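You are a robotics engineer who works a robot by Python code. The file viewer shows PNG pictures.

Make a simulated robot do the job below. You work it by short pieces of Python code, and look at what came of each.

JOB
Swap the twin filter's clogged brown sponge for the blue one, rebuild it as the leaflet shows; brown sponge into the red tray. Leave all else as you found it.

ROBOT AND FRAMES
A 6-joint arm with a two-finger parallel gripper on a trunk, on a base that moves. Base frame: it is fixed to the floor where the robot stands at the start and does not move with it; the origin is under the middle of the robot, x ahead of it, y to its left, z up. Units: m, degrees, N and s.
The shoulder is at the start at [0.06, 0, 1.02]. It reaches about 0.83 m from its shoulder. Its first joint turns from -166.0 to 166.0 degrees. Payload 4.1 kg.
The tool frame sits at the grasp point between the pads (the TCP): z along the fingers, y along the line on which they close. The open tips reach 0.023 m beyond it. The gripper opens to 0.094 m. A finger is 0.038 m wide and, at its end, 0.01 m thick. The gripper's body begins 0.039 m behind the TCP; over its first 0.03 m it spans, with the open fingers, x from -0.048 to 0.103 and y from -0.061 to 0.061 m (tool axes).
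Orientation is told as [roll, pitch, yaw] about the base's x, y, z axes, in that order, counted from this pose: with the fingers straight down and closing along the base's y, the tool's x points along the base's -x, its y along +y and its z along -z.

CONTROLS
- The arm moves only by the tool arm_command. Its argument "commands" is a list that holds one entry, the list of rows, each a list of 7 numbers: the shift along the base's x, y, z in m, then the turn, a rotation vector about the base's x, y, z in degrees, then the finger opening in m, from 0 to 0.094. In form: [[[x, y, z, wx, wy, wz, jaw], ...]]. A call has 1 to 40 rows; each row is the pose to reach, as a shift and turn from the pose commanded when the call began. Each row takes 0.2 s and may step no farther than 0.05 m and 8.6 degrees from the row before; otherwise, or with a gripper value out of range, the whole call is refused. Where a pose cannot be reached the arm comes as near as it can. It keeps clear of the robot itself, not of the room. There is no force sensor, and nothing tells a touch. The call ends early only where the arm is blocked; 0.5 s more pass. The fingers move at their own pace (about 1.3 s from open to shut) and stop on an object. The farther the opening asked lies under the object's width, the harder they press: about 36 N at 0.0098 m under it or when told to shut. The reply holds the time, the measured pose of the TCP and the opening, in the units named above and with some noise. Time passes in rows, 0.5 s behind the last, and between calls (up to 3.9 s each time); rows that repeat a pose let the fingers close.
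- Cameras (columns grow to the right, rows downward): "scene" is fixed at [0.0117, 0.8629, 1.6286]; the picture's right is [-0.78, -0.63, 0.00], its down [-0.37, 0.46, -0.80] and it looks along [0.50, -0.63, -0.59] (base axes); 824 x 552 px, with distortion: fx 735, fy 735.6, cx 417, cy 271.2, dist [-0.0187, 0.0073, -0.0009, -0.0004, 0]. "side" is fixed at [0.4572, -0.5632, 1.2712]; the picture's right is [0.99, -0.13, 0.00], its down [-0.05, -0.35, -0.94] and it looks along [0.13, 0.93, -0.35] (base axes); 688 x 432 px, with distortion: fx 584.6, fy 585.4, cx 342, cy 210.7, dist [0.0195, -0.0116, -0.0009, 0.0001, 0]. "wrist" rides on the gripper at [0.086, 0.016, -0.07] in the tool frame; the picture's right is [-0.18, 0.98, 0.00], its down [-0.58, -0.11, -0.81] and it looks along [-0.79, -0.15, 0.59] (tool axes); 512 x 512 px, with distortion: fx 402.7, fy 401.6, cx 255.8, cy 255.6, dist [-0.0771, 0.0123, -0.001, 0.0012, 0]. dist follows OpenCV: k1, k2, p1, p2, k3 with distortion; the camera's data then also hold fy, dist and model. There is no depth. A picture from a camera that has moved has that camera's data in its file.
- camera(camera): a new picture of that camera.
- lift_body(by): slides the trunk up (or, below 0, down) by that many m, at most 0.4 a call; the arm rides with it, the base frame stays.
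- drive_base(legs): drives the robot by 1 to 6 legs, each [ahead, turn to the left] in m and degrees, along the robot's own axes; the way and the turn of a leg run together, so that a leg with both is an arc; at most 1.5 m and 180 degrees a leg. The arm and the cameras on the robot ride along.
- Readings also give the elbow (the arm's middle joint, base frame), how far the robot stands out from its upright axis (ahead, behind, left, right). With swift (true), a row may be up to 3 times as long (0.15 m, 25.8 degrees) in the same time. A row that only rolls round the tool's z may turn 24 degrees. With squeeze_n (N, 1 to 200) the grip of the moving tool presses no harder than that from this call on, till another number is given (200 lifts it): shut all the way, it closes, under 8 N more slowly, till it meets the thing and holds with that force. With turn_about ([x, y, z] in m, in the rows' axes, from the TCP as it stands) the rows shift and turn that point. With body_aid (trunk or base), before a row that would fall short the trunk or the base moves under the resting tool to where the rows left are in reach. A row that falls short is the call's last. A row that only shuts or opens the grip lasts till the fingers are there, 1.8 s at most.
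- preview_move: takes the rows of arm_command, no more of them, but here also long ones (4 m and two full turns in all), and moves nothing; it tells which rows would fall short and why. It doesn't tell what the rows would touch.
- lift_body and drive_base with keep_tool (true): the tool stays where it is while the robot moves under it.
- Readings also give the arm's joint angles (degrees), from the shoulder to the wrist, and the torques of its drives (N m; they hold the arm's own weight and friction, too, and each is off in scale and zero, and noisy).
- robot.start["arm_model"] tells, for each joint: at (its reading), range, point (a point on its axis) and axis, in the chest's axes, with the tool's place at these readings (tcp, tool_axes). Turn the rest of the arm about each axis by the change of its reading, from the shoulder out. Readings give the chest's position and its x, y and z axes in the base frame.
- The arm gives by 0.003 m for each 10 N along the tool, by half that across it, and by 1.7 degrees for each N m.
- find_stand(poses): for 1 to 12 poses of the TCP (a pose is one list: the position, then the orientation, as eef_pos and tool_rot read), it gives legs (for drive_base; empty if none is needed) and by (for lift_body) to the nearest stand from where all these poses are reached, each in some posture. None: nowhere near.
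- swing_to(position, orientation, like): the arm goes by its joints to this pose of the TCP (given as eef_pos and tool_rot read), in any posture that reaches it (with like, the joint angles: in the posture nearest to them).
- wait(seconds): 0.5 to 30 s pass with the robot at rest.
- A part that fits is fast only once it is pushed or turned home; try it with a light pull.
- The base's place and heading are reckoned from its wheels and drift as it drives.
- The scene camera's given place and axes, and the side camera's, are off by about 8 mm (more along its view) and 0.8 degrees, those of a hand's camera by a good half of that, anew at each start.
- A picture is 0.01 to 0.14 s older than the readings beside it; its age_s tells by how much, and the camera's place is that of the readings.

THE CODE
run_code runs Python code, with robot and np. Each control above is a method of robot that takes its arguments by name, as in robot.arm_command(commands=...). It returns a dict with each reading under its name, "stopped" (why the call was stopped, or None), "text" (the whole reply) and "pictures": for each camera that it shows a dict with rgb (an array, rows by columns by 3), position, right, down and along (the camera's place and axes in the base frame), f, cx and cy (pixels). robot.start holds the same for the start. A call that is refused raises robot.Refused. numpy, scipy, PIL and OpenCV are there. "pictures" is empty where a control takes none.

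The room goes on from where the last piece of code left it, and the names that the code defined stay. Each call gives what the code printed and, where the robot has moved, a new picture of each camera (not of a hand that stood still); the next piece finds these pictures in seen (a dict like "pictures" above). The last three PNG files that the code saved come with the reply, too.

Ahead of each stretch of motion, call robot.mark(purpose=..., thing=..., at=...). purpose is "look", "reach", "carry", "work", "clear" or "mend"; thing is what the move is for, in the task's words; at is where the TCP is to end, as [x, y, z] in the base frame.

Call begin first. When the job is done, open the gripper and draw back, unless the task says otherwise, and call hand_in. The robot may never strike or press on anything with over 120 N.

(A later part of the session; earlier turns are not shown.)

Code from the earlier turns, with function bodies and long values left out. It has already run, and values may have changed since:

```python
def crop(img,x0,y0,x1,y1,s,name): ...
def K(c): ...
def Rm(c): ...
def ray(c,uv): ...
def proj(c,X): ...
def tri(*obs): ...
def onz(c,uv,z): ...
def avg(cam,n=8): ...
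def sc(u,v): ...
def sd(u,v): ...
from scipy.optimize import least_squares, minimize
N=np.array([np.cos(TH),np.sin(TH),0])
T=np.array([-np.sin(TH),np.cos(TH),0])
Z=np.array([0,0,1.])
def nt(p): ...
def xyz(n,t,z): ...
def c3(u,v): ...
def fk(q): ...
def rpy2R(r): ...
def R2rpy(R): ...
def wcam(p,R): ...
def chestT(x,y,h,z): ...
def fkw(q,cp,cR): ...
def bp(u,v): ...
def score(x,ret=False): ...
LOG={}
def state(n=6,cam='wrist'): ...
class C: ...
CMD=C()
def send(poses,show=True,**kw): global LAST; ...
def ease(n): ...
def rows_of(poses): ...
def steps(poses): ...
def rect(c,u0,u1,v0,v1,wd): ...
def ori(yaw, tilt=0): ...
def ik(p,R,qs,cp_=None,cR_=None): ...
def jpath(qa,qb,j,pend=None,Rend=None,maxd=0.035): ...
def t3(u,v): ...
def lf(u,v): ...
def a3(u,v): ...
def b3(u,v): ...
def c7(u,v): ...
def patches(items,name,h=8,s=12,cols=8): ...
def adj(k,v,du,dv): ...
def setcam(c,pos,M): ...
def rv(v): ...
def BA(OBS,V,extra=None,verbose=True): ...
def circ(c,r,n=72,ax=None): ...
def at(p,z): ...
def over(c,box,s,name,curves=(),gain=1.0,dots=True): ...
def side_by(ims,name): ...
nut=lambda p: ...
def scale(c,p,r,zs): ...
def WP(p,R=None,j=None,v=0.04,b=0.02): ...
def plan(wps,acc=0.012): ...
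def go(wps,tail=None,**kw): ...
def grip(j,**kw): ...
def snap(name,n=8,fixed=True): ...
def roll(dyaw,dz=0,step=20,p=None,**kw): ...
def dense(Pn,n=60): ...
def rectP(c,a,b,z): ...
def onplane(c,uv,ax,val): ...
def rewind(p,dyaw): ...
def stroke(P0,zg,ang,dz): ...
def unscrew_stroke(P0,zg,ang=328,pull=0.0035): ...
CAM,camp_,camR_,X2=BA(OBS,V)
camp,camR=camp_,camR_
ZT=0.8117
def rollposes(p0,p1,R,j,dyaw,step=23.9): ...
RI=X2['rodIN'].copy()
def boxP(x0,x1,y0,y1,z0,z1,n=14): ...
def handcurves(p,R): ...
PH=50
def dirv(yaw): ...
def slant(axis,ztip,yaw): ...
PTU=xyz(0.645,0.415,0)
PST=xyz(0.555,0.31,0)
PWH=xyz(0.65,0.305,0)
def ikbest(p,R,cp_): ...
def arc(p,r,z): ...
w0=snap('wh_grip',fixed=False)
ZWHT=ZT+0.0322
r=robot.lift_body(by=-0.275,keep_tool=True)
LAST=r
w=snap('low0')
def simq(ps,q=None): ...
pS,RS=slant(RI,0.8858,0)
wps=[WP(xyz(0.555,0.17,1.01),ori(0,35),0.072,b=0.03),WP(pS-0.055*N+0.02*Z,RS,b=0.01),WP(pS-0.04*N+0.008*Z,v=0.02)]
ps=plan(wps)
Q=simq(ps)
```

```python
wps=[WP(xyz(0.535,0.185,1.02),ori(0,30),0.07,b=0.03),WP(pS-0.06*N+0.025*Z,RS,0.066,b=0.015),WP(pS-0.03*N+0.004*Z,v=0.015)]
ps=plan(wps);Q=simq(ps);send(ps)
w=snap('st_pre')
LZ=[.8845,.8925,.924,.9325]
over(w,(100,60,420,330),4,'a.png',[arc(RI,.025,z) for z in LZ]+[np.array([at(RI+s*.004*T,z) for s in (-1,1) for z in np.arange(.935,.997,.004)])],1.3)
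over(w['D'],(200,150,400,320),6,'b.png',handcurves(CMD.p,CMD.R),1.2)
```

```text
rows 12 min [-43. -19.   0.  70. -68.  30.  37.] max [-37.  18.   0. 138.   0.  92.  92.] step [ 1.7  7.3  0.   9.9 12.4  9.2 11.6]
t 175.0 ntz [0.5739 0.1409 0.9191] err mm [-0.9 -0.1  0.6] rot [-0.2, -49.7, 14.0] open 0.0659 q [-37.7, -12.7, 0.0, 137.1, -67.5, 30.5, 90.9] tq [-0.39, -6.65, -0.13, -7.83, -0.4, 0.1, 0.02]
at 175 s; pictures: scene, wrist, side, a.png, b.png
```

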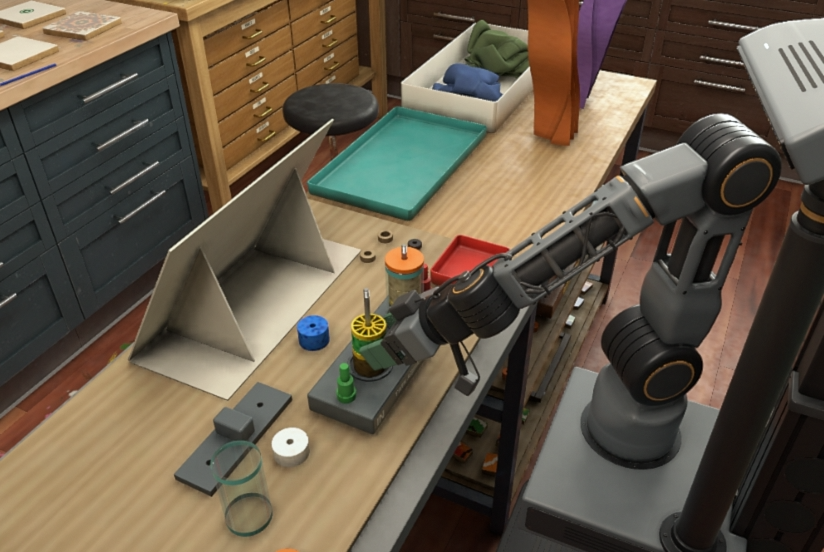

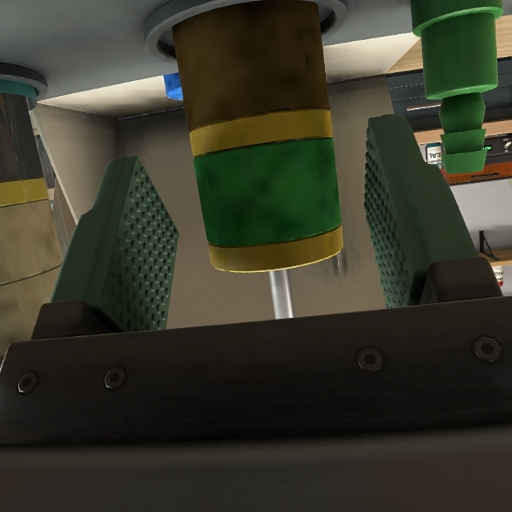

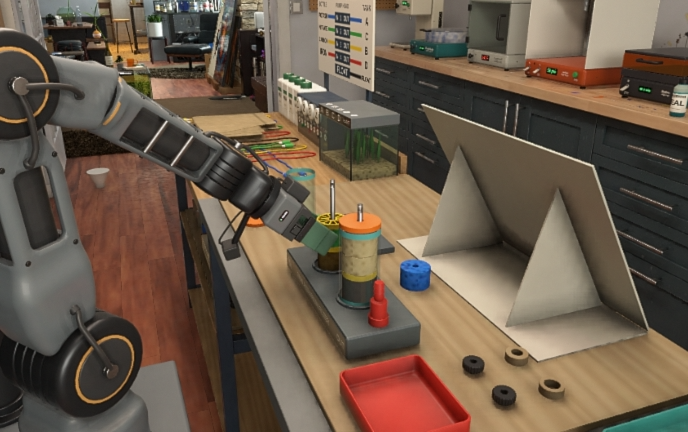

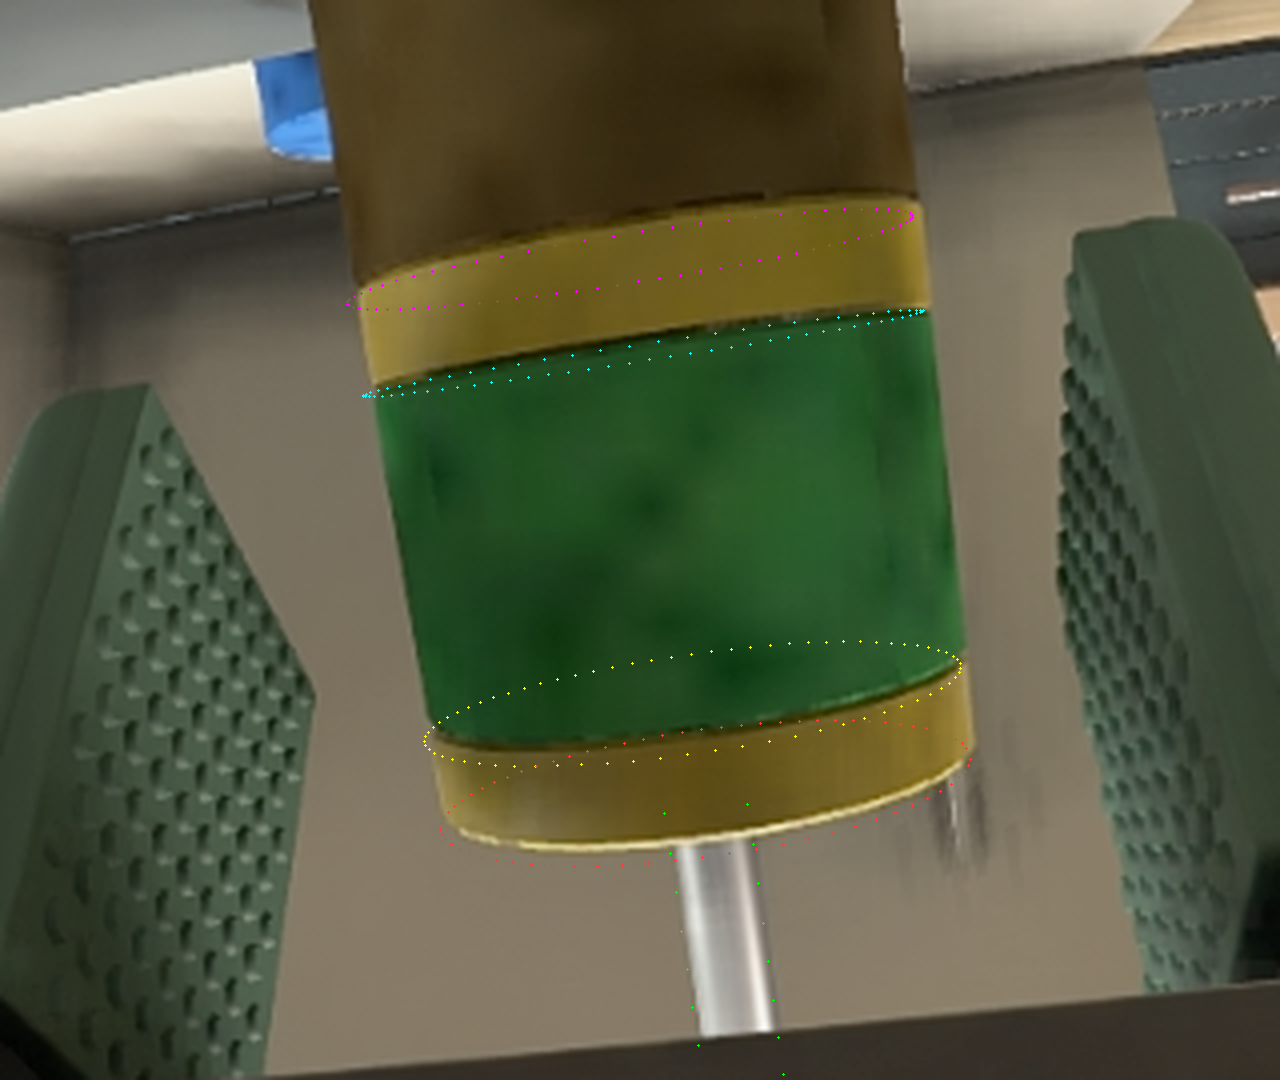

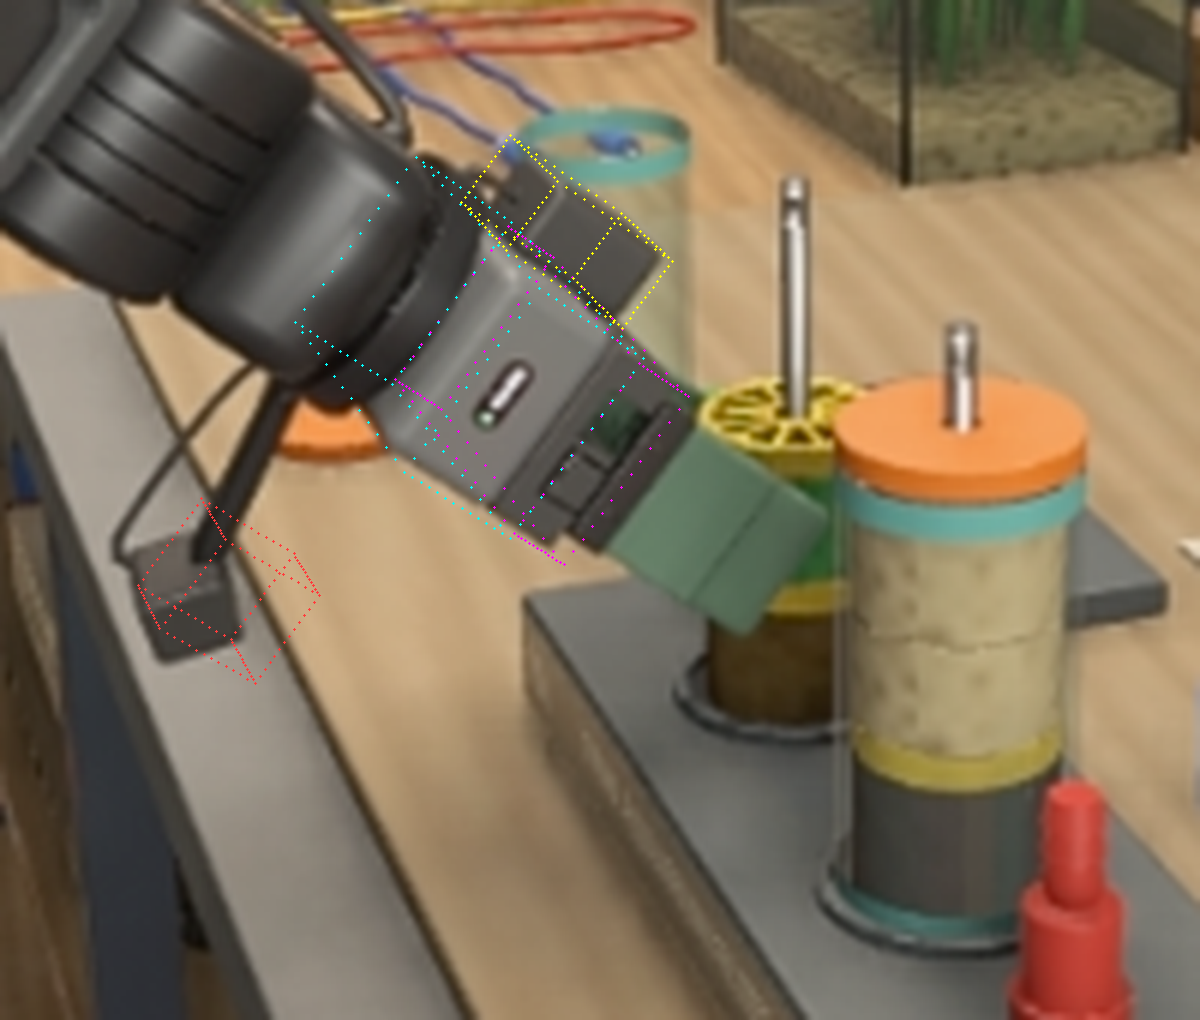

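```python
OFF=0.0003*T
pS,RS=slant(RI+OFF,0.8848,0)
go([WP(pS,None,0.06,v=0.012)])
w=snap('st_pre2')
LZ=[.8835,.8917,.9228,.9312]
over(w,(100,60,420,330),4,'a.png',[arc(RI,.025,z) for z in LZ],1.5)
over(w['D'],(260,160,380,300),8,'b.png',[],1.2)
```

```text
t 176.4 ntz [0.6033 0.1406 0.9136] err mm [-1.5 -0.7  0.1] rot [-0.1, -50.0, 13.9] open 0.0649 q [-34.1, -7.7, 0.0, 133.4, -70.5, 27.2, 91.9] tq [0.12, -6.98, 0.06, -8.25, -0.44, 0.04, 0.03]
at 176 s; pictures: scene, wrist, side, a.png, b.png
```

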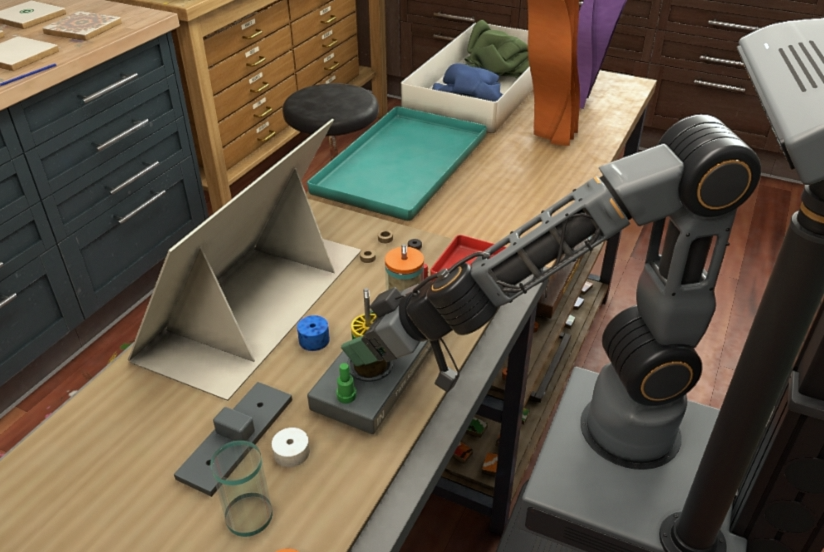

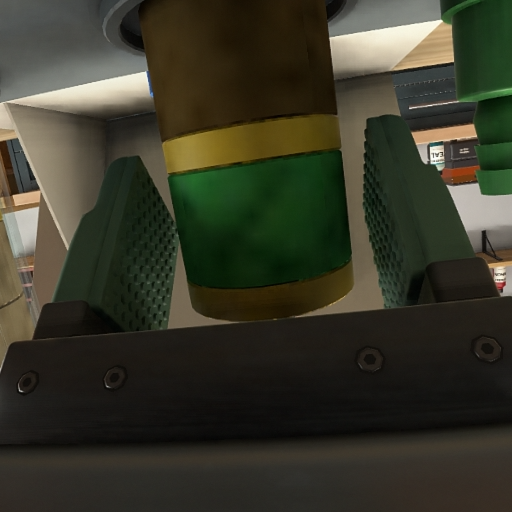

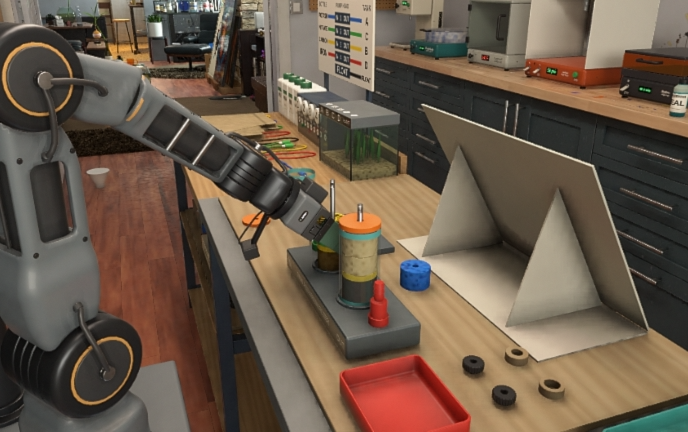

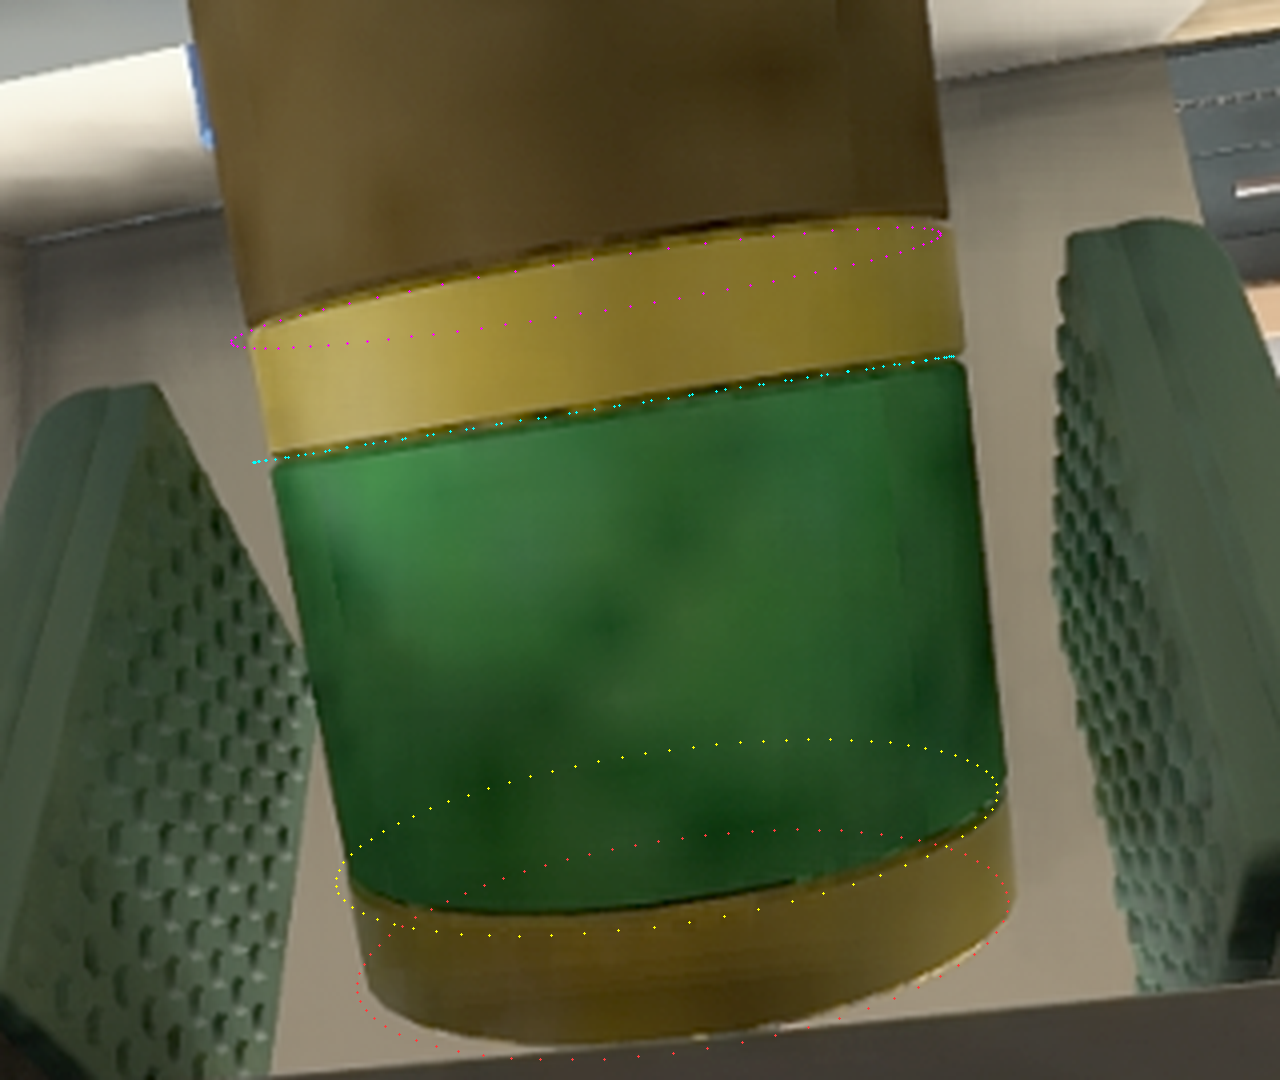

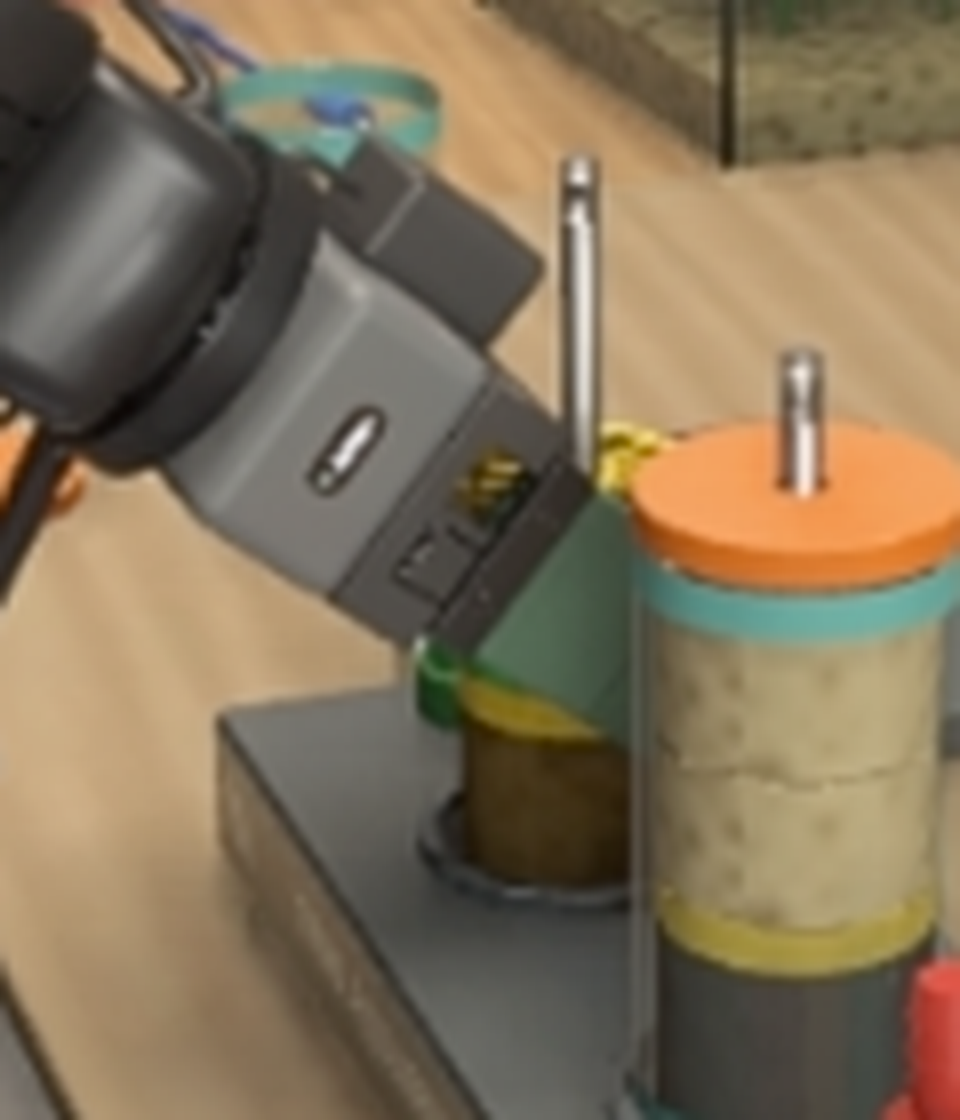

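```python
OFF=0.0009*T+0.0005*N
pS,RS=slant(RI+OFF,0.8843,0)
send([(pS,RS,0.06),(pS,RS,0.0)],squeeze_n=25)
w0=snap('st_grip')
robot.mark(purpose='carry',thing='grids and green sponge',at=list(slant(PST,.814,0)[0]))
go([WP(pS+0.012*Z,v=0.004)])
w=snap('st_lift')
side_by([over(k,(120,0,400,330),2,None,[],1.5) for k in (w0,w)],'a.png')
```

```text
t 177.3 ntz [0.6034 0.1408 0.9136] err mm [-1.9 -1.1  0.6] rot [-0.2, -50.0, 14.0] open 0.0495 q [-34.2, -7.7, 0.0, 133.4, -70.6, 27.3, 92.0] tq [-0.04, -7.18, -0.31, -8.08, -0.36, 0.07, 0.0]
t 178.2 ntz [0.6036 0.142  0.924 ] err mm [-1.7  0.1 -1. ] rot [-0.1, -49.9, 14.1] open 0.0494 q [-34.3, -8.7, 0.0, 132.3, -66.6, 28.1, 87.7] tq [0.21, -7.21, -0.28, -8.28, -0.27, 0.01, -0.05]
at 178 s; pictures: scene, wrist, side, a.png
```

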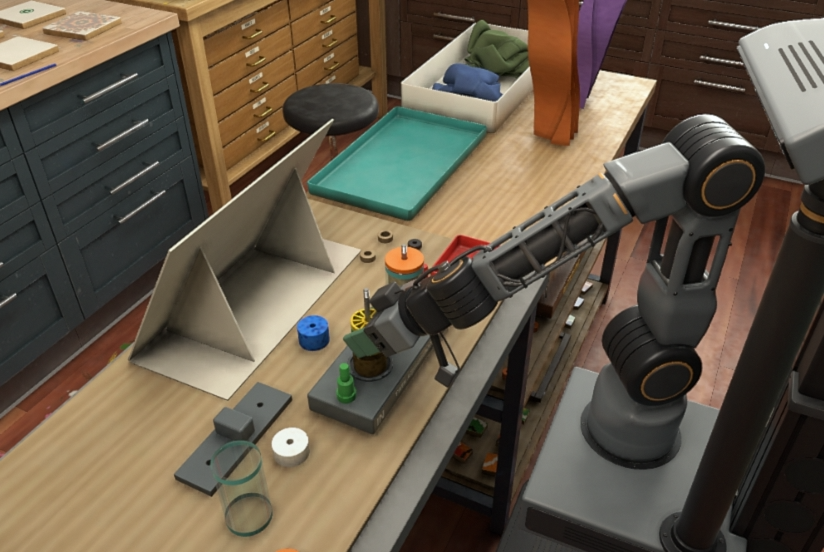

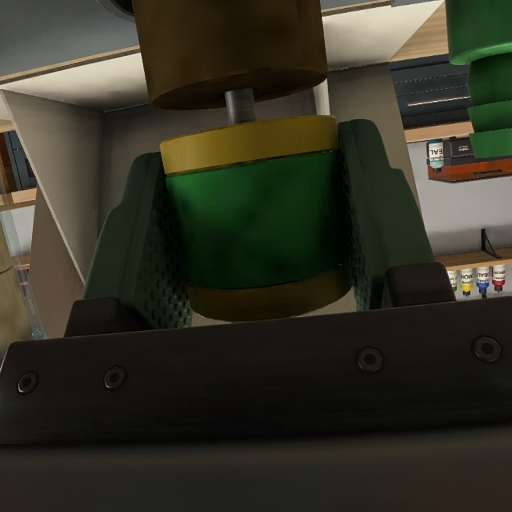

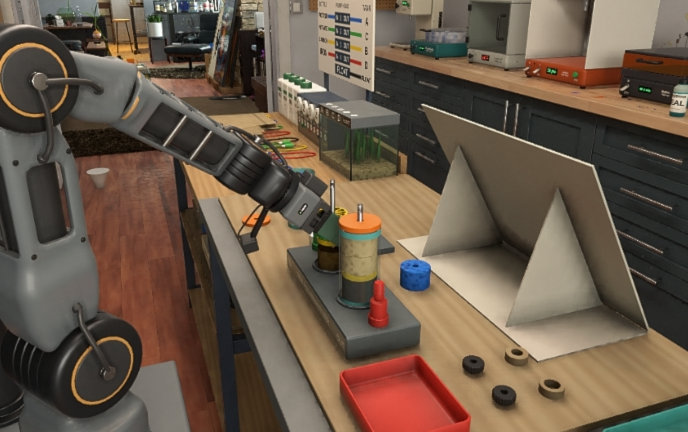

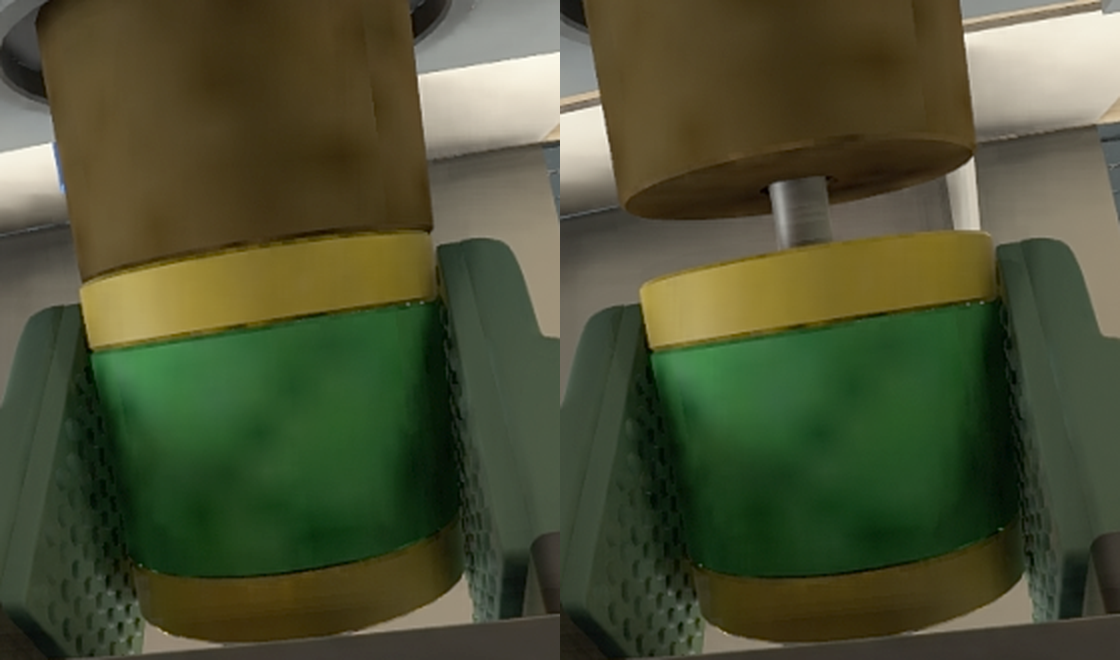

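```python
from scipy.ndimage import map_coordinates
def toolcam(w): return setcam(w,camp,camR)
UP=ori(0,PH).T@Z;FW=ori(0,PH).T@N;LT=ori(0,PH).T@T   # up, forward, left in tool axes
def hlv(h,l,v): return h*FW+l*LT+v*UP
def edgefind(img,uv,nrm,hw=5):
    s=np.arange(-hw-2,hw+2.01,0.25);tn=np.array([-nrm[1],nrm[0]]);pr=0
    for o in (-1,0,1):
        P_=uv+s[:,None]*nrm+o*tn;pr=pr+np.array([map_coordinates(img[...,k],[P_[:,1],P_[:,0]],order=1,mode='nearest') for k in range(3)]).T
    g=np.linalg.norm(pr[8:]-pr[:-8],axis=1)/3;sg=s[4:-4];i=np.argmax(g*np.exp(-(sg/(2*hw))**2))
    m=np.abs(sg-sg[i])<=1.0;return uv+nrm*np.sum(sg[m]*g[m]**2)/np.sum(g[m]**2+1e-9),g[i]
def silh(c,a,d,r,ss):
    e=c['position']-a;e=e-(e@d)*d;D=np.linalg.norm(e);e/=D;l=np.cross(d,e);ca=r/D;sa=np.sqrt(1-ca*ca)
    return [a+r*(ca*e+sg*sa*l)+np.array(ss)[:,None]*d for sg in (-1,1)]
def sil_edges(c,a,d,r,ss,hw=5,gmin=6):
    img=c['rgb'].astype(float);out=[]
    for Ls in silh(c,a,d,r,ss):
        uv=proj(c,Ls);tn=uv[-1]-uv[0];tn/=np.linalg.norm(tn);nr=np.array([-tn[1],tn[0]])
        for u in uv:
            if (u<1).any() or u[0]>c['rgb'].shape[1]-2 or u[1]>c['rgb'].shape[0]-2: continue
            e,g=edgefind(img,u,nr,hw)
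            if g>gmin: out.append(e)
    return np.array(out)
def fitcyl(w,h,l,v0,v1,r,hw=5,fith=True,tilt=False):
    c=toolcam(w);x=np.array([h,l,0,0.]);vm=(v0+v1)/2
    for it in range(2):
        d=UP+x[2]*FW+x[3]*LT;d/=np.linalg.norm(d)
        E=sil_edges(c,hlv(x[0],x[1],vm),d,r,np.linspace(v0-vm,v1-vm,16),hw if it==0 else 2.5);ds=np.array([ray(c,e)[1] for e in E])
        def f(y):
            d=UP+y[2]*FW+y[3]*LT;d/=np.linalg.norm(d);n_=np.cross(ds,d);n_/=np.linalg.norm(n_,axis=1)[:,None]
            return np.r_[(np.abs(n_@(hlv(y[0],y[1],vm)-c['position']))-r)/1e-4,(y[0]-h)/(1 if fith else 1e-6),y[2]/(1 if tilt else 1e-6),y[3]/(1 if tilt else 1e-6)]
        s=least_squares(f,x,loss='cauchy',x_scale=1e-3);x=s.x
    return np.r_[x[:2]*1000,np.degrees(x[2:]),len(E),np.median(np.abs(s.fun[:-3]))*.1].round(2)
print('brown',fitcyl(LOG['st_lift'],.0065,0,-.062,-.043,.025),'rod',fitcyl(LOG['st_lift'],.0065,0,-.039,-.033,.004,fith=False))
print('pre2 green',fitcyl(LOG['st_pre2'],.0065,.001,-.019,.004,.025),'grid',fitcyl(LOG['st_pre2'],.0065,.001,-.029,-.023,.025),'brown',fitcyl(LOG['st_pre2'],.0065,.001,-.058,-.032,.025))
go([WP(pS+(1.006-0.8835)*Z,v=0.012)])
w=snap('st_up')
print('rod',fitcyl(w,.0065,0,-.064,-.045,.004,fith=False),fitcyl(w,.0065,0,-.064,-.045,.004))
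side_by([over(w,(120,0,400,330),3,None,[],1.5),over(w['D'],(280,110,380,240),7,None,[],1.2)],'a.png')
```

```text
brown [ 6.76 -0.74 -0.   -0.   30.    0.02] rod [ 6.5  -1.08 -0.   -0.   32.    0.23]
pre2 green [ 6.06  0.49  0.   -0.   32.    0.02] grid [ 6.36  0.62  0.    0.   32.    0.02] brown [ 6.48  0.54  0.    0.   32.    0.03]
t 180.6 ntz [0.6042 0.1409 1.0378] err mm [-1.1 -1.   2.3] rot [-0.1, -50.0, 13.8] open 0.0494 q [-34.2, -15.2, 0.0, 118.1, -41.6, 40.6, 57.7] tq [-0.26, -5.81, -0.08, -9.09, -0.59, -0.45, 0.02]
rod [ 6.5  -0.12  0.    0.   31.    0.15] [12.41 -1.03 -0.   -0.   31.    0.14]
at 181 s; pictures: scene, wrist, side, a.png
```

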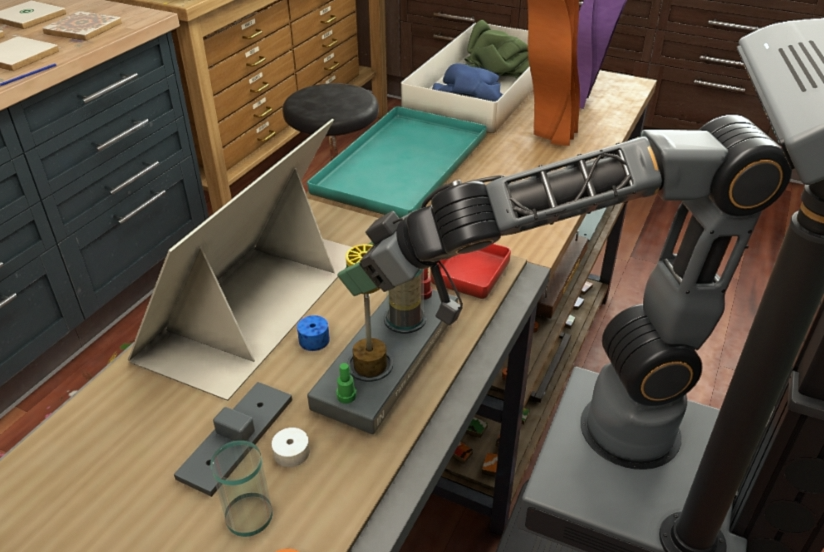

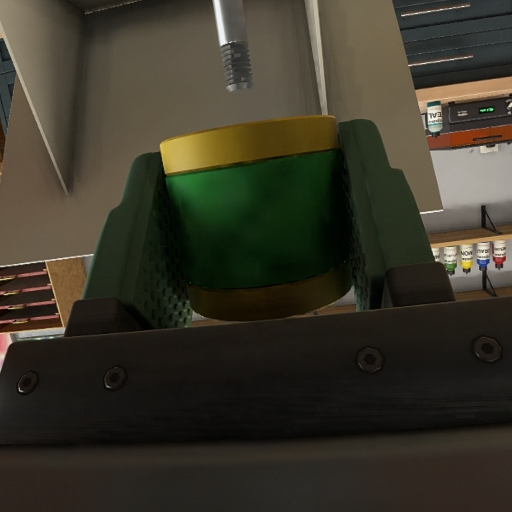

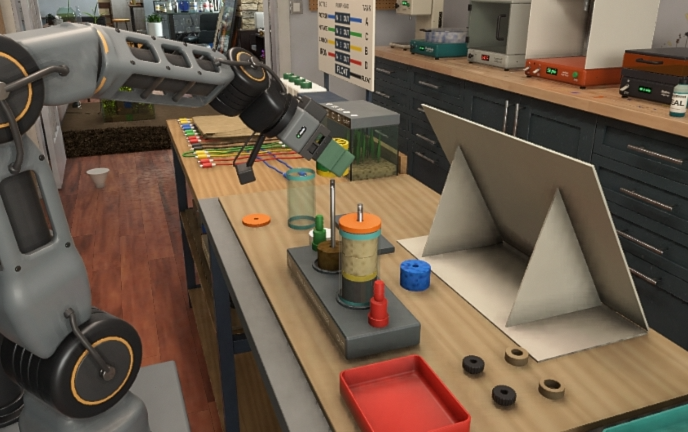

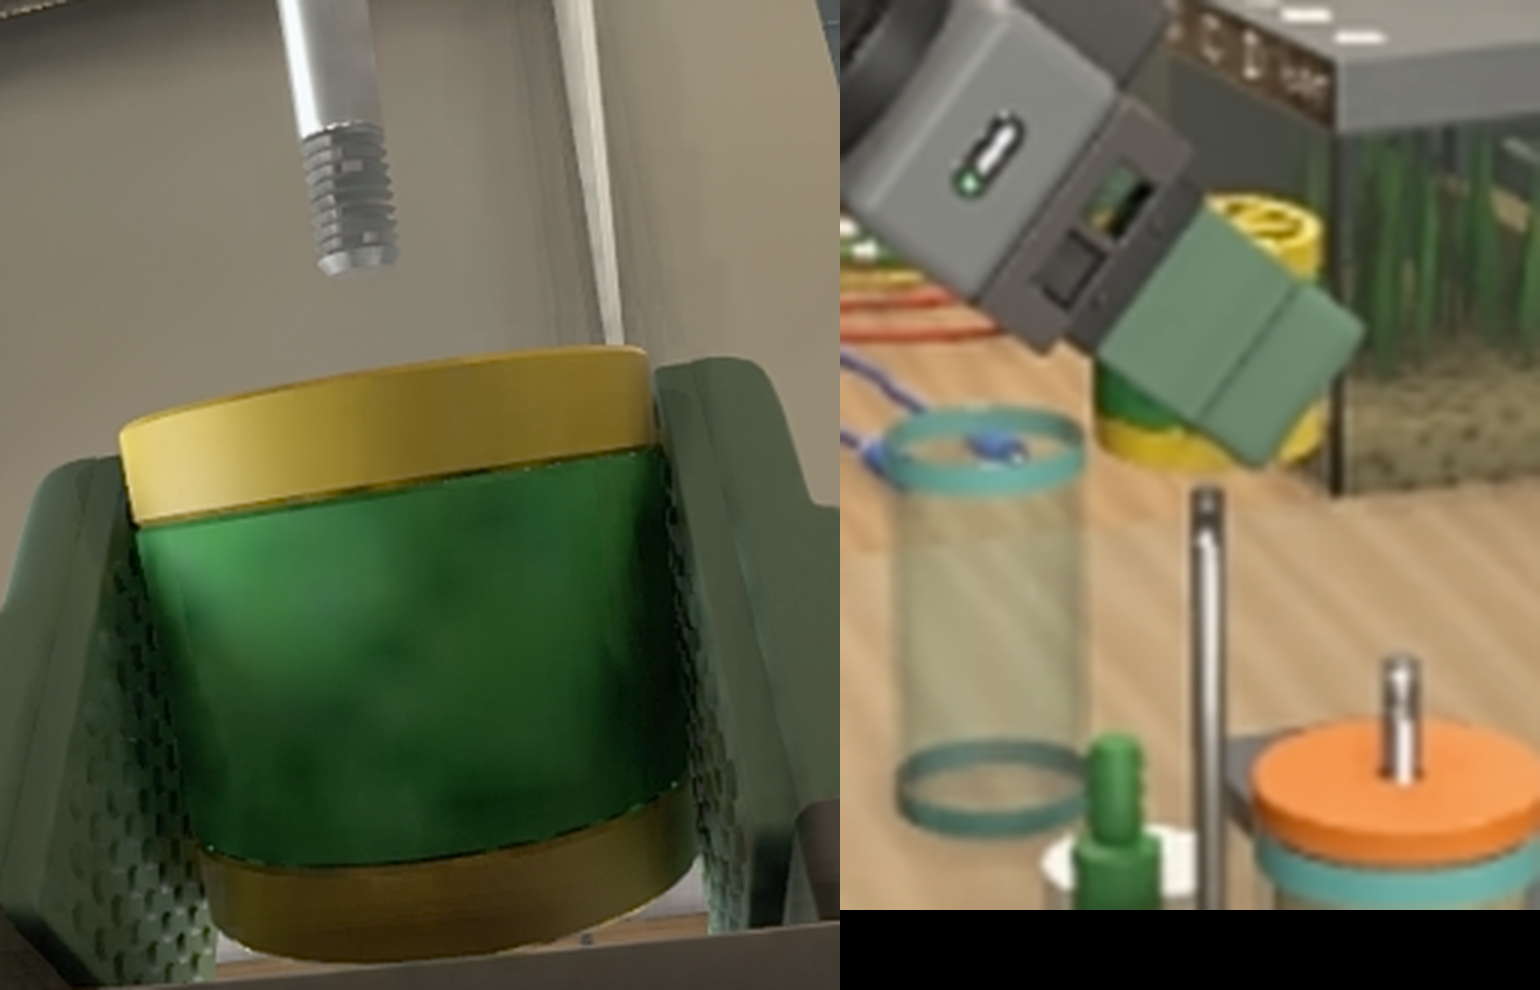

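```python
def plane(c,a,b):
    o,d1=ray(c,a);_,d2=ray(c,b);n_=np.cross(d1,d2);return n_/np.linalg.norm(n_),o
def line3(pa,pb,t):
    A_=np.array([pa[0],pb[0],T]);return nt(np.linalg.solve(A_,[pa[0]@pa[1],pb[0]@pb[1],t]))
print('gray edge',line3(plane(CAM['S'],(549,266),(400,552)),plane(CAM['D'],(197,201),(301,432)),.32),'wood edge',line3(plane(CAM['S'],(527,262),(350,552)),plane(CAM['D'],(218,199),(337,432)),.32))
pK,RK=slant(PST,0.8125+0.0008,0)
wps=[WP(xyz(0.585,0.20,1.045),b=0.03),WP(at(pK,1.0),b=0.04),WP(pK+0.03*Z,v=0.03,b=0.005),WP(pK+0.004*Z,v=0.008)]
ps=plan(wps);Q=simq(ps)
for (p,R,j),q in zip(ps,Q[1:]): print(nt(p),'cam',nt(p+R@[.111,.016,-.081]),q.round())
```

```text
gray edge [0.3409 0.32   1.1971] wood edge [0.4438 0.32   0.973 ]
rows 14 min [-61. -15.   0. 109. -74.  41.  58.] max [-34.  15.   0. 120. -42.  54. 118.] step [5.9 4.5 0.  2.9 4.  3.9 6.9]
[0.6015 0.1527 1.0373] cam [0.4681 0.1687 1.0043] [-36. -14.   0. 118. -43.  42.  60.]
[0.5939 0.1747 1.0408] cam [0.4605 0.1907 1.0079] [-41. -13.   0. 116. -45.  45.  64.]
[0.5825 0.2079 1.0398] cam [0.4491 0.2239 1.0069] [-46. -10.   0. 113. -48.  49.  70.]
[0.5709 0.2437 1.0271] cam [0.4375 0.2597 0.9941] [-52.  -6.   0. 112. -51.  51.  77.]
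[0.5596 0.279  1.0125] cam [0.4262 0.295  0.9795] [-57.  -2.   0. 110. -53.  54.  83.]
[0.5518 0.3032 0.9902] cam [0.4184 0.3192 0.9572] [-60.   2.   0. 109. -55.  54.  88.]
[0.5496 0.31   0.9615] cam [0.4162 0.326  0.9285] [-61.   4.   0. 111. -58.  52.  94.]
[0.5496 0.31   0.9316] cam [0.4162 0.326  0.8987] [-61.   6.   0. 114. -62.  49.  99.]
[0.5496 0.31   0.9019] cam [0.4162 0.326  0.869 ] [-61.   9.   0. 117. -66.  47. 105.]
[0.5496 0.31   0.8799] cam [0.4162 0.326  0.8469] [-61.  11.   0. 118. -69.  46. 110.]
[0.5496 0.31   0.8692] cam [0.4162 0.326  0.8362] [-61.  12.   0. 119. -71.  45. 112.]
[0.5496 0.31   0.8612] cam [0.4162 0.326  0.8282] [-61.  13.   0. 119. -72.  45. 114.]
[0.5496 0.31   0.8532] cam [0.4162 0.326  0.8203] [-61.  14.   0. 120. -73.  44. 116.]
[0.5496 0.31   0.846 ] cam [0.4162 0.326  0.813 ] [-61.  15.   0. 120. -74.  44. 118.]
at 181 s; pictures: none, as the robot has not moved
```

```python
for z in (0.80,0.812):
    print(z,[nt(onz(CAM['S'],uv,z)).round(3) for uv in [(549,266),(400,552),(527,262),(350,552)]],[nt(onz(CAM['D'],uv,z)).round(3) for uv in [(197,201),(301,432),(218,199),(337,432)]])
k=LOG['st_up'];over(k['D'],(150,170,380,432),4,'a.png',[np.linspace(xyz(.46,-.25,.806),xyz(.46,.7,.806),80),np.linspace(xyz(.5,-.25,.812),xyz(.5,.7,.812),80)],1.2)
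```

```text
0.8 [array([ 0.447, -0.272,  0.8  ]), array([0.451, 0.374, 0.8  ]), array([ 0.489, -0.267,  0.8  ]), array([0.508, 0.4  , 0.8  ])] [array([0.47, 0.67, 0.8 ]), array([ 0.459, -0.151,  0.8  ]), array([0.519, 0.666, 0.8  ]), array([ 0.497, -0.167,  0.8  ])]
0.812 [array([ 0.444, -0.257,  0.812]), array([0.447, 0.381, 0.812]), array([ 0.485, -0.252,  0.812]), array([0.503, 0.406, 0.812])] [array([0.466, 0.636, 0.812]), array([ 0.455, -0.164,  0.812]), array([0.513, 0.632, 0.812]), array([ 0.492, -0.179,  0.812])]
at 181 s; pictures: a.png
```

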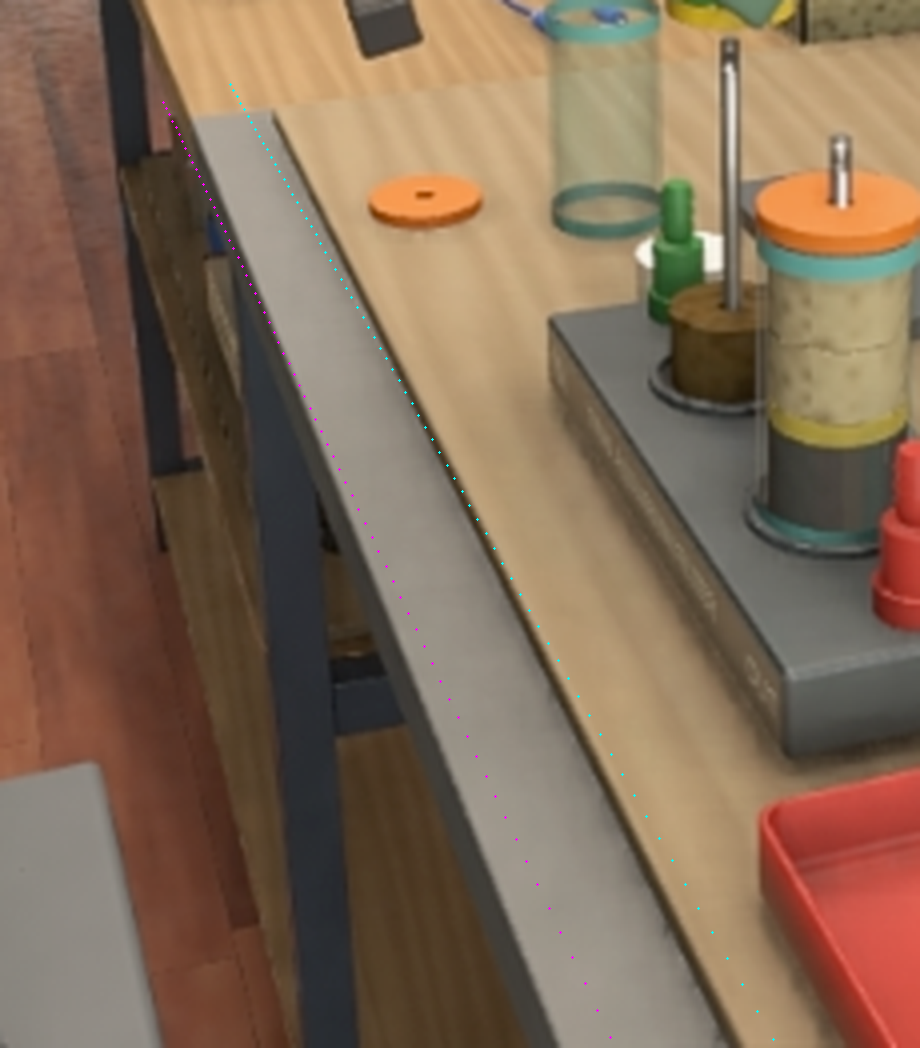

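```python
send(ps);w=snap('st_low')
side_by([over(w,(120,0,400,330),3,None,[circ(at(PST,.8115),.025)],1.5),over(w['D'],(170,190,320,320),5,None,[],1.2)],'a.png')
```

```text
t 183.8 ntz [0.5481 0.3113 0.8468] err mm [-1.5  1.3  0.8] rot [-0.1, -50.0, 13.9] open 0.0494 q [-61.1, 15.0, 0.0, 120.0, -74.0, 44.3, 117.6] tq [0.79, -12.49, -0.06, -7.31, -0.48, 0.37, -0.07]
at 184 s; pictures: scene, wrist, side, a.png
```

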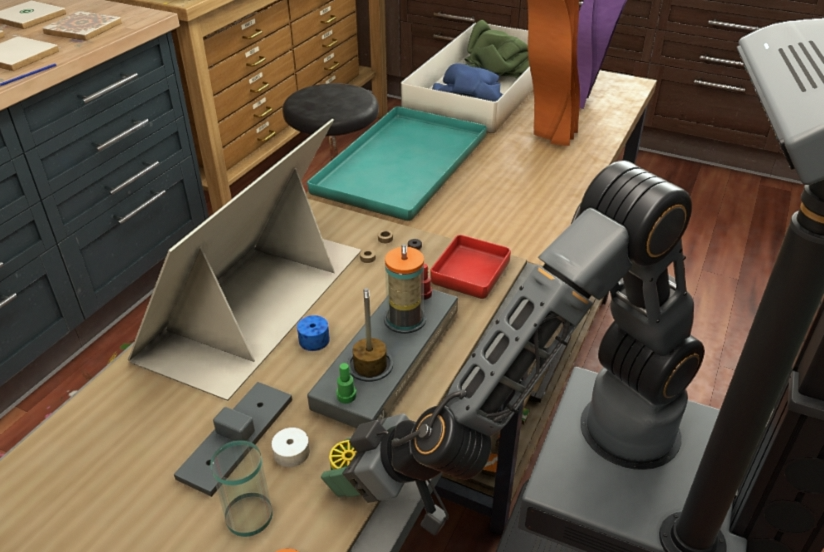

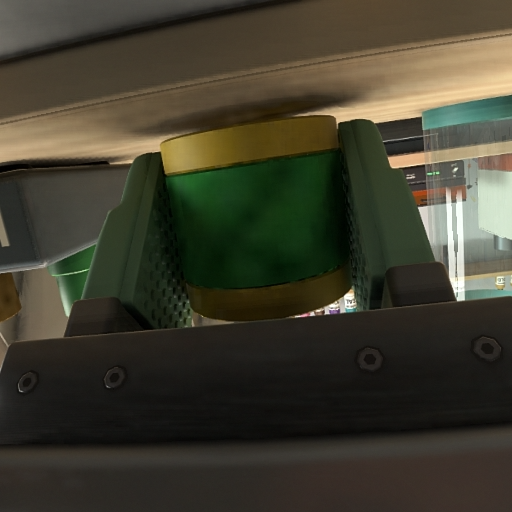

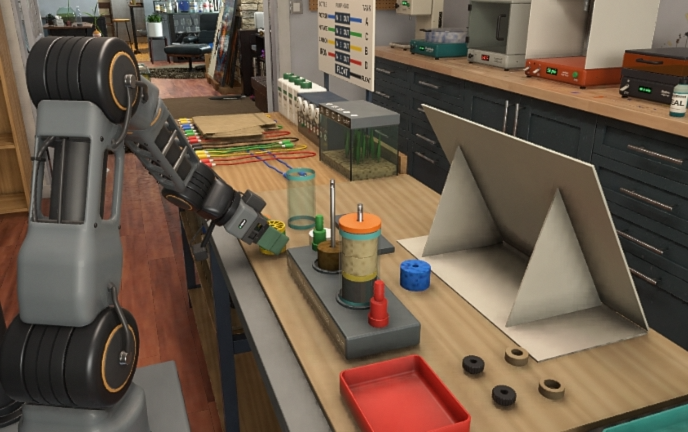

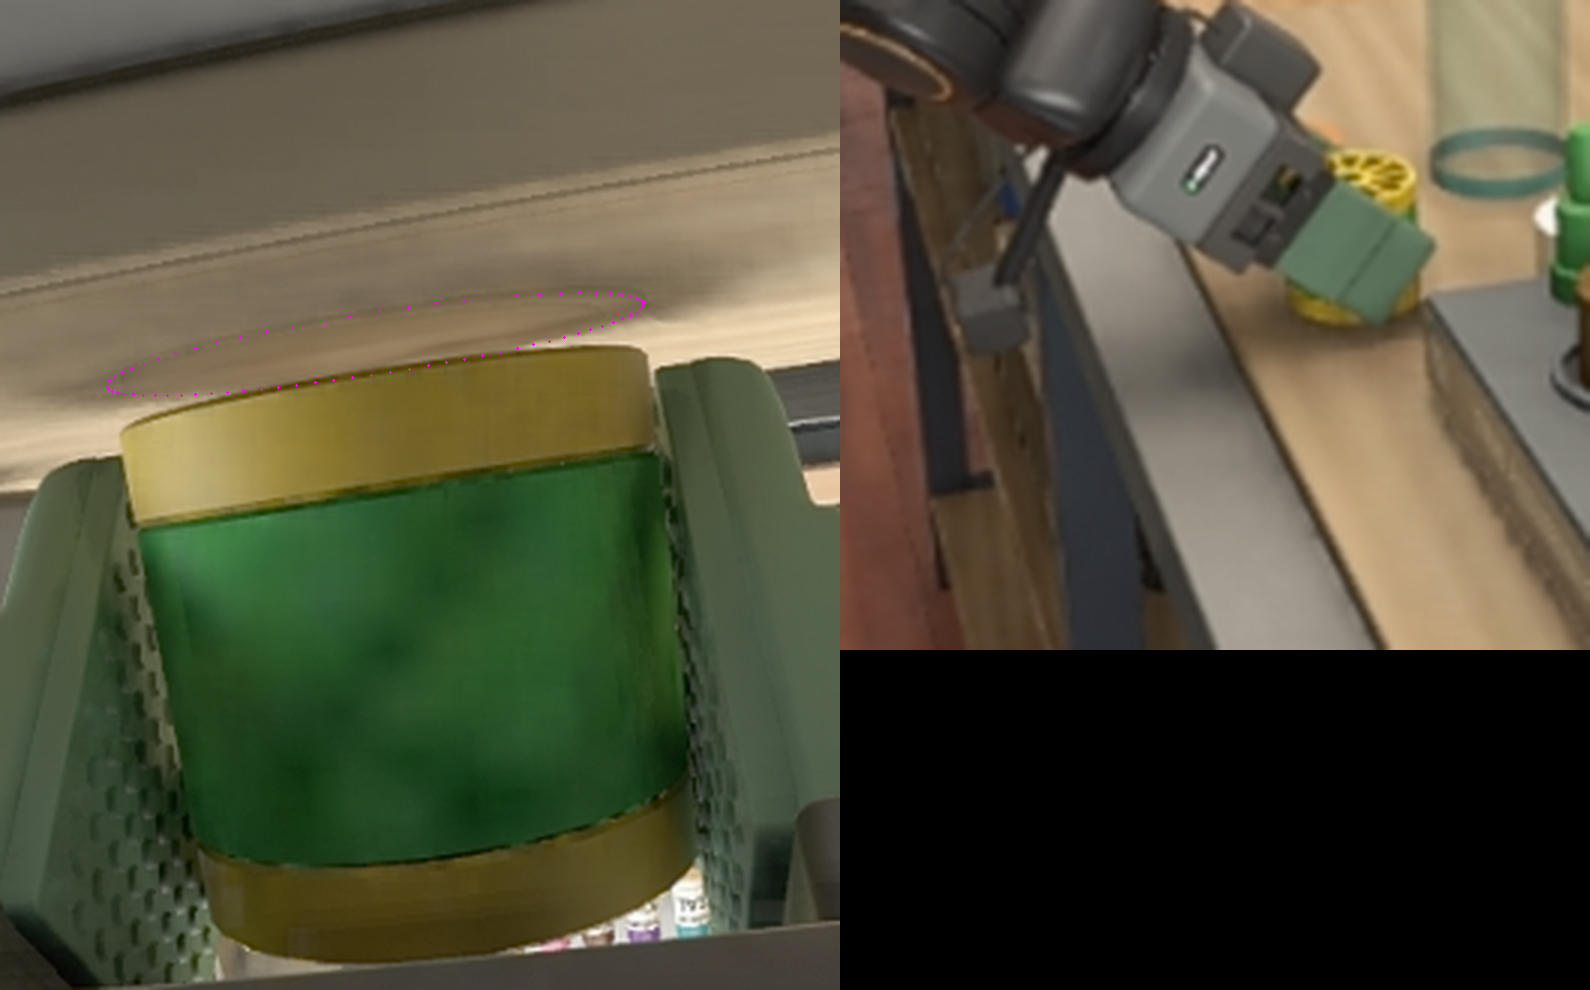

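```python
over(w,(400,80,512,150),10,'a.png',[circ(at(PTU,z),.029,200) for z in (.810,.8115,.813)],1.2)
ax=CMD.p+CMD.R@hlv(.0063,0,0)
over(w,(140,100,360,190),6,'b.png',[circ(at(ax,z),.025,200) for z in (.815,.816,.817)],1.2)
```

```text
at 184 s; pictures: a.png, b.png
```

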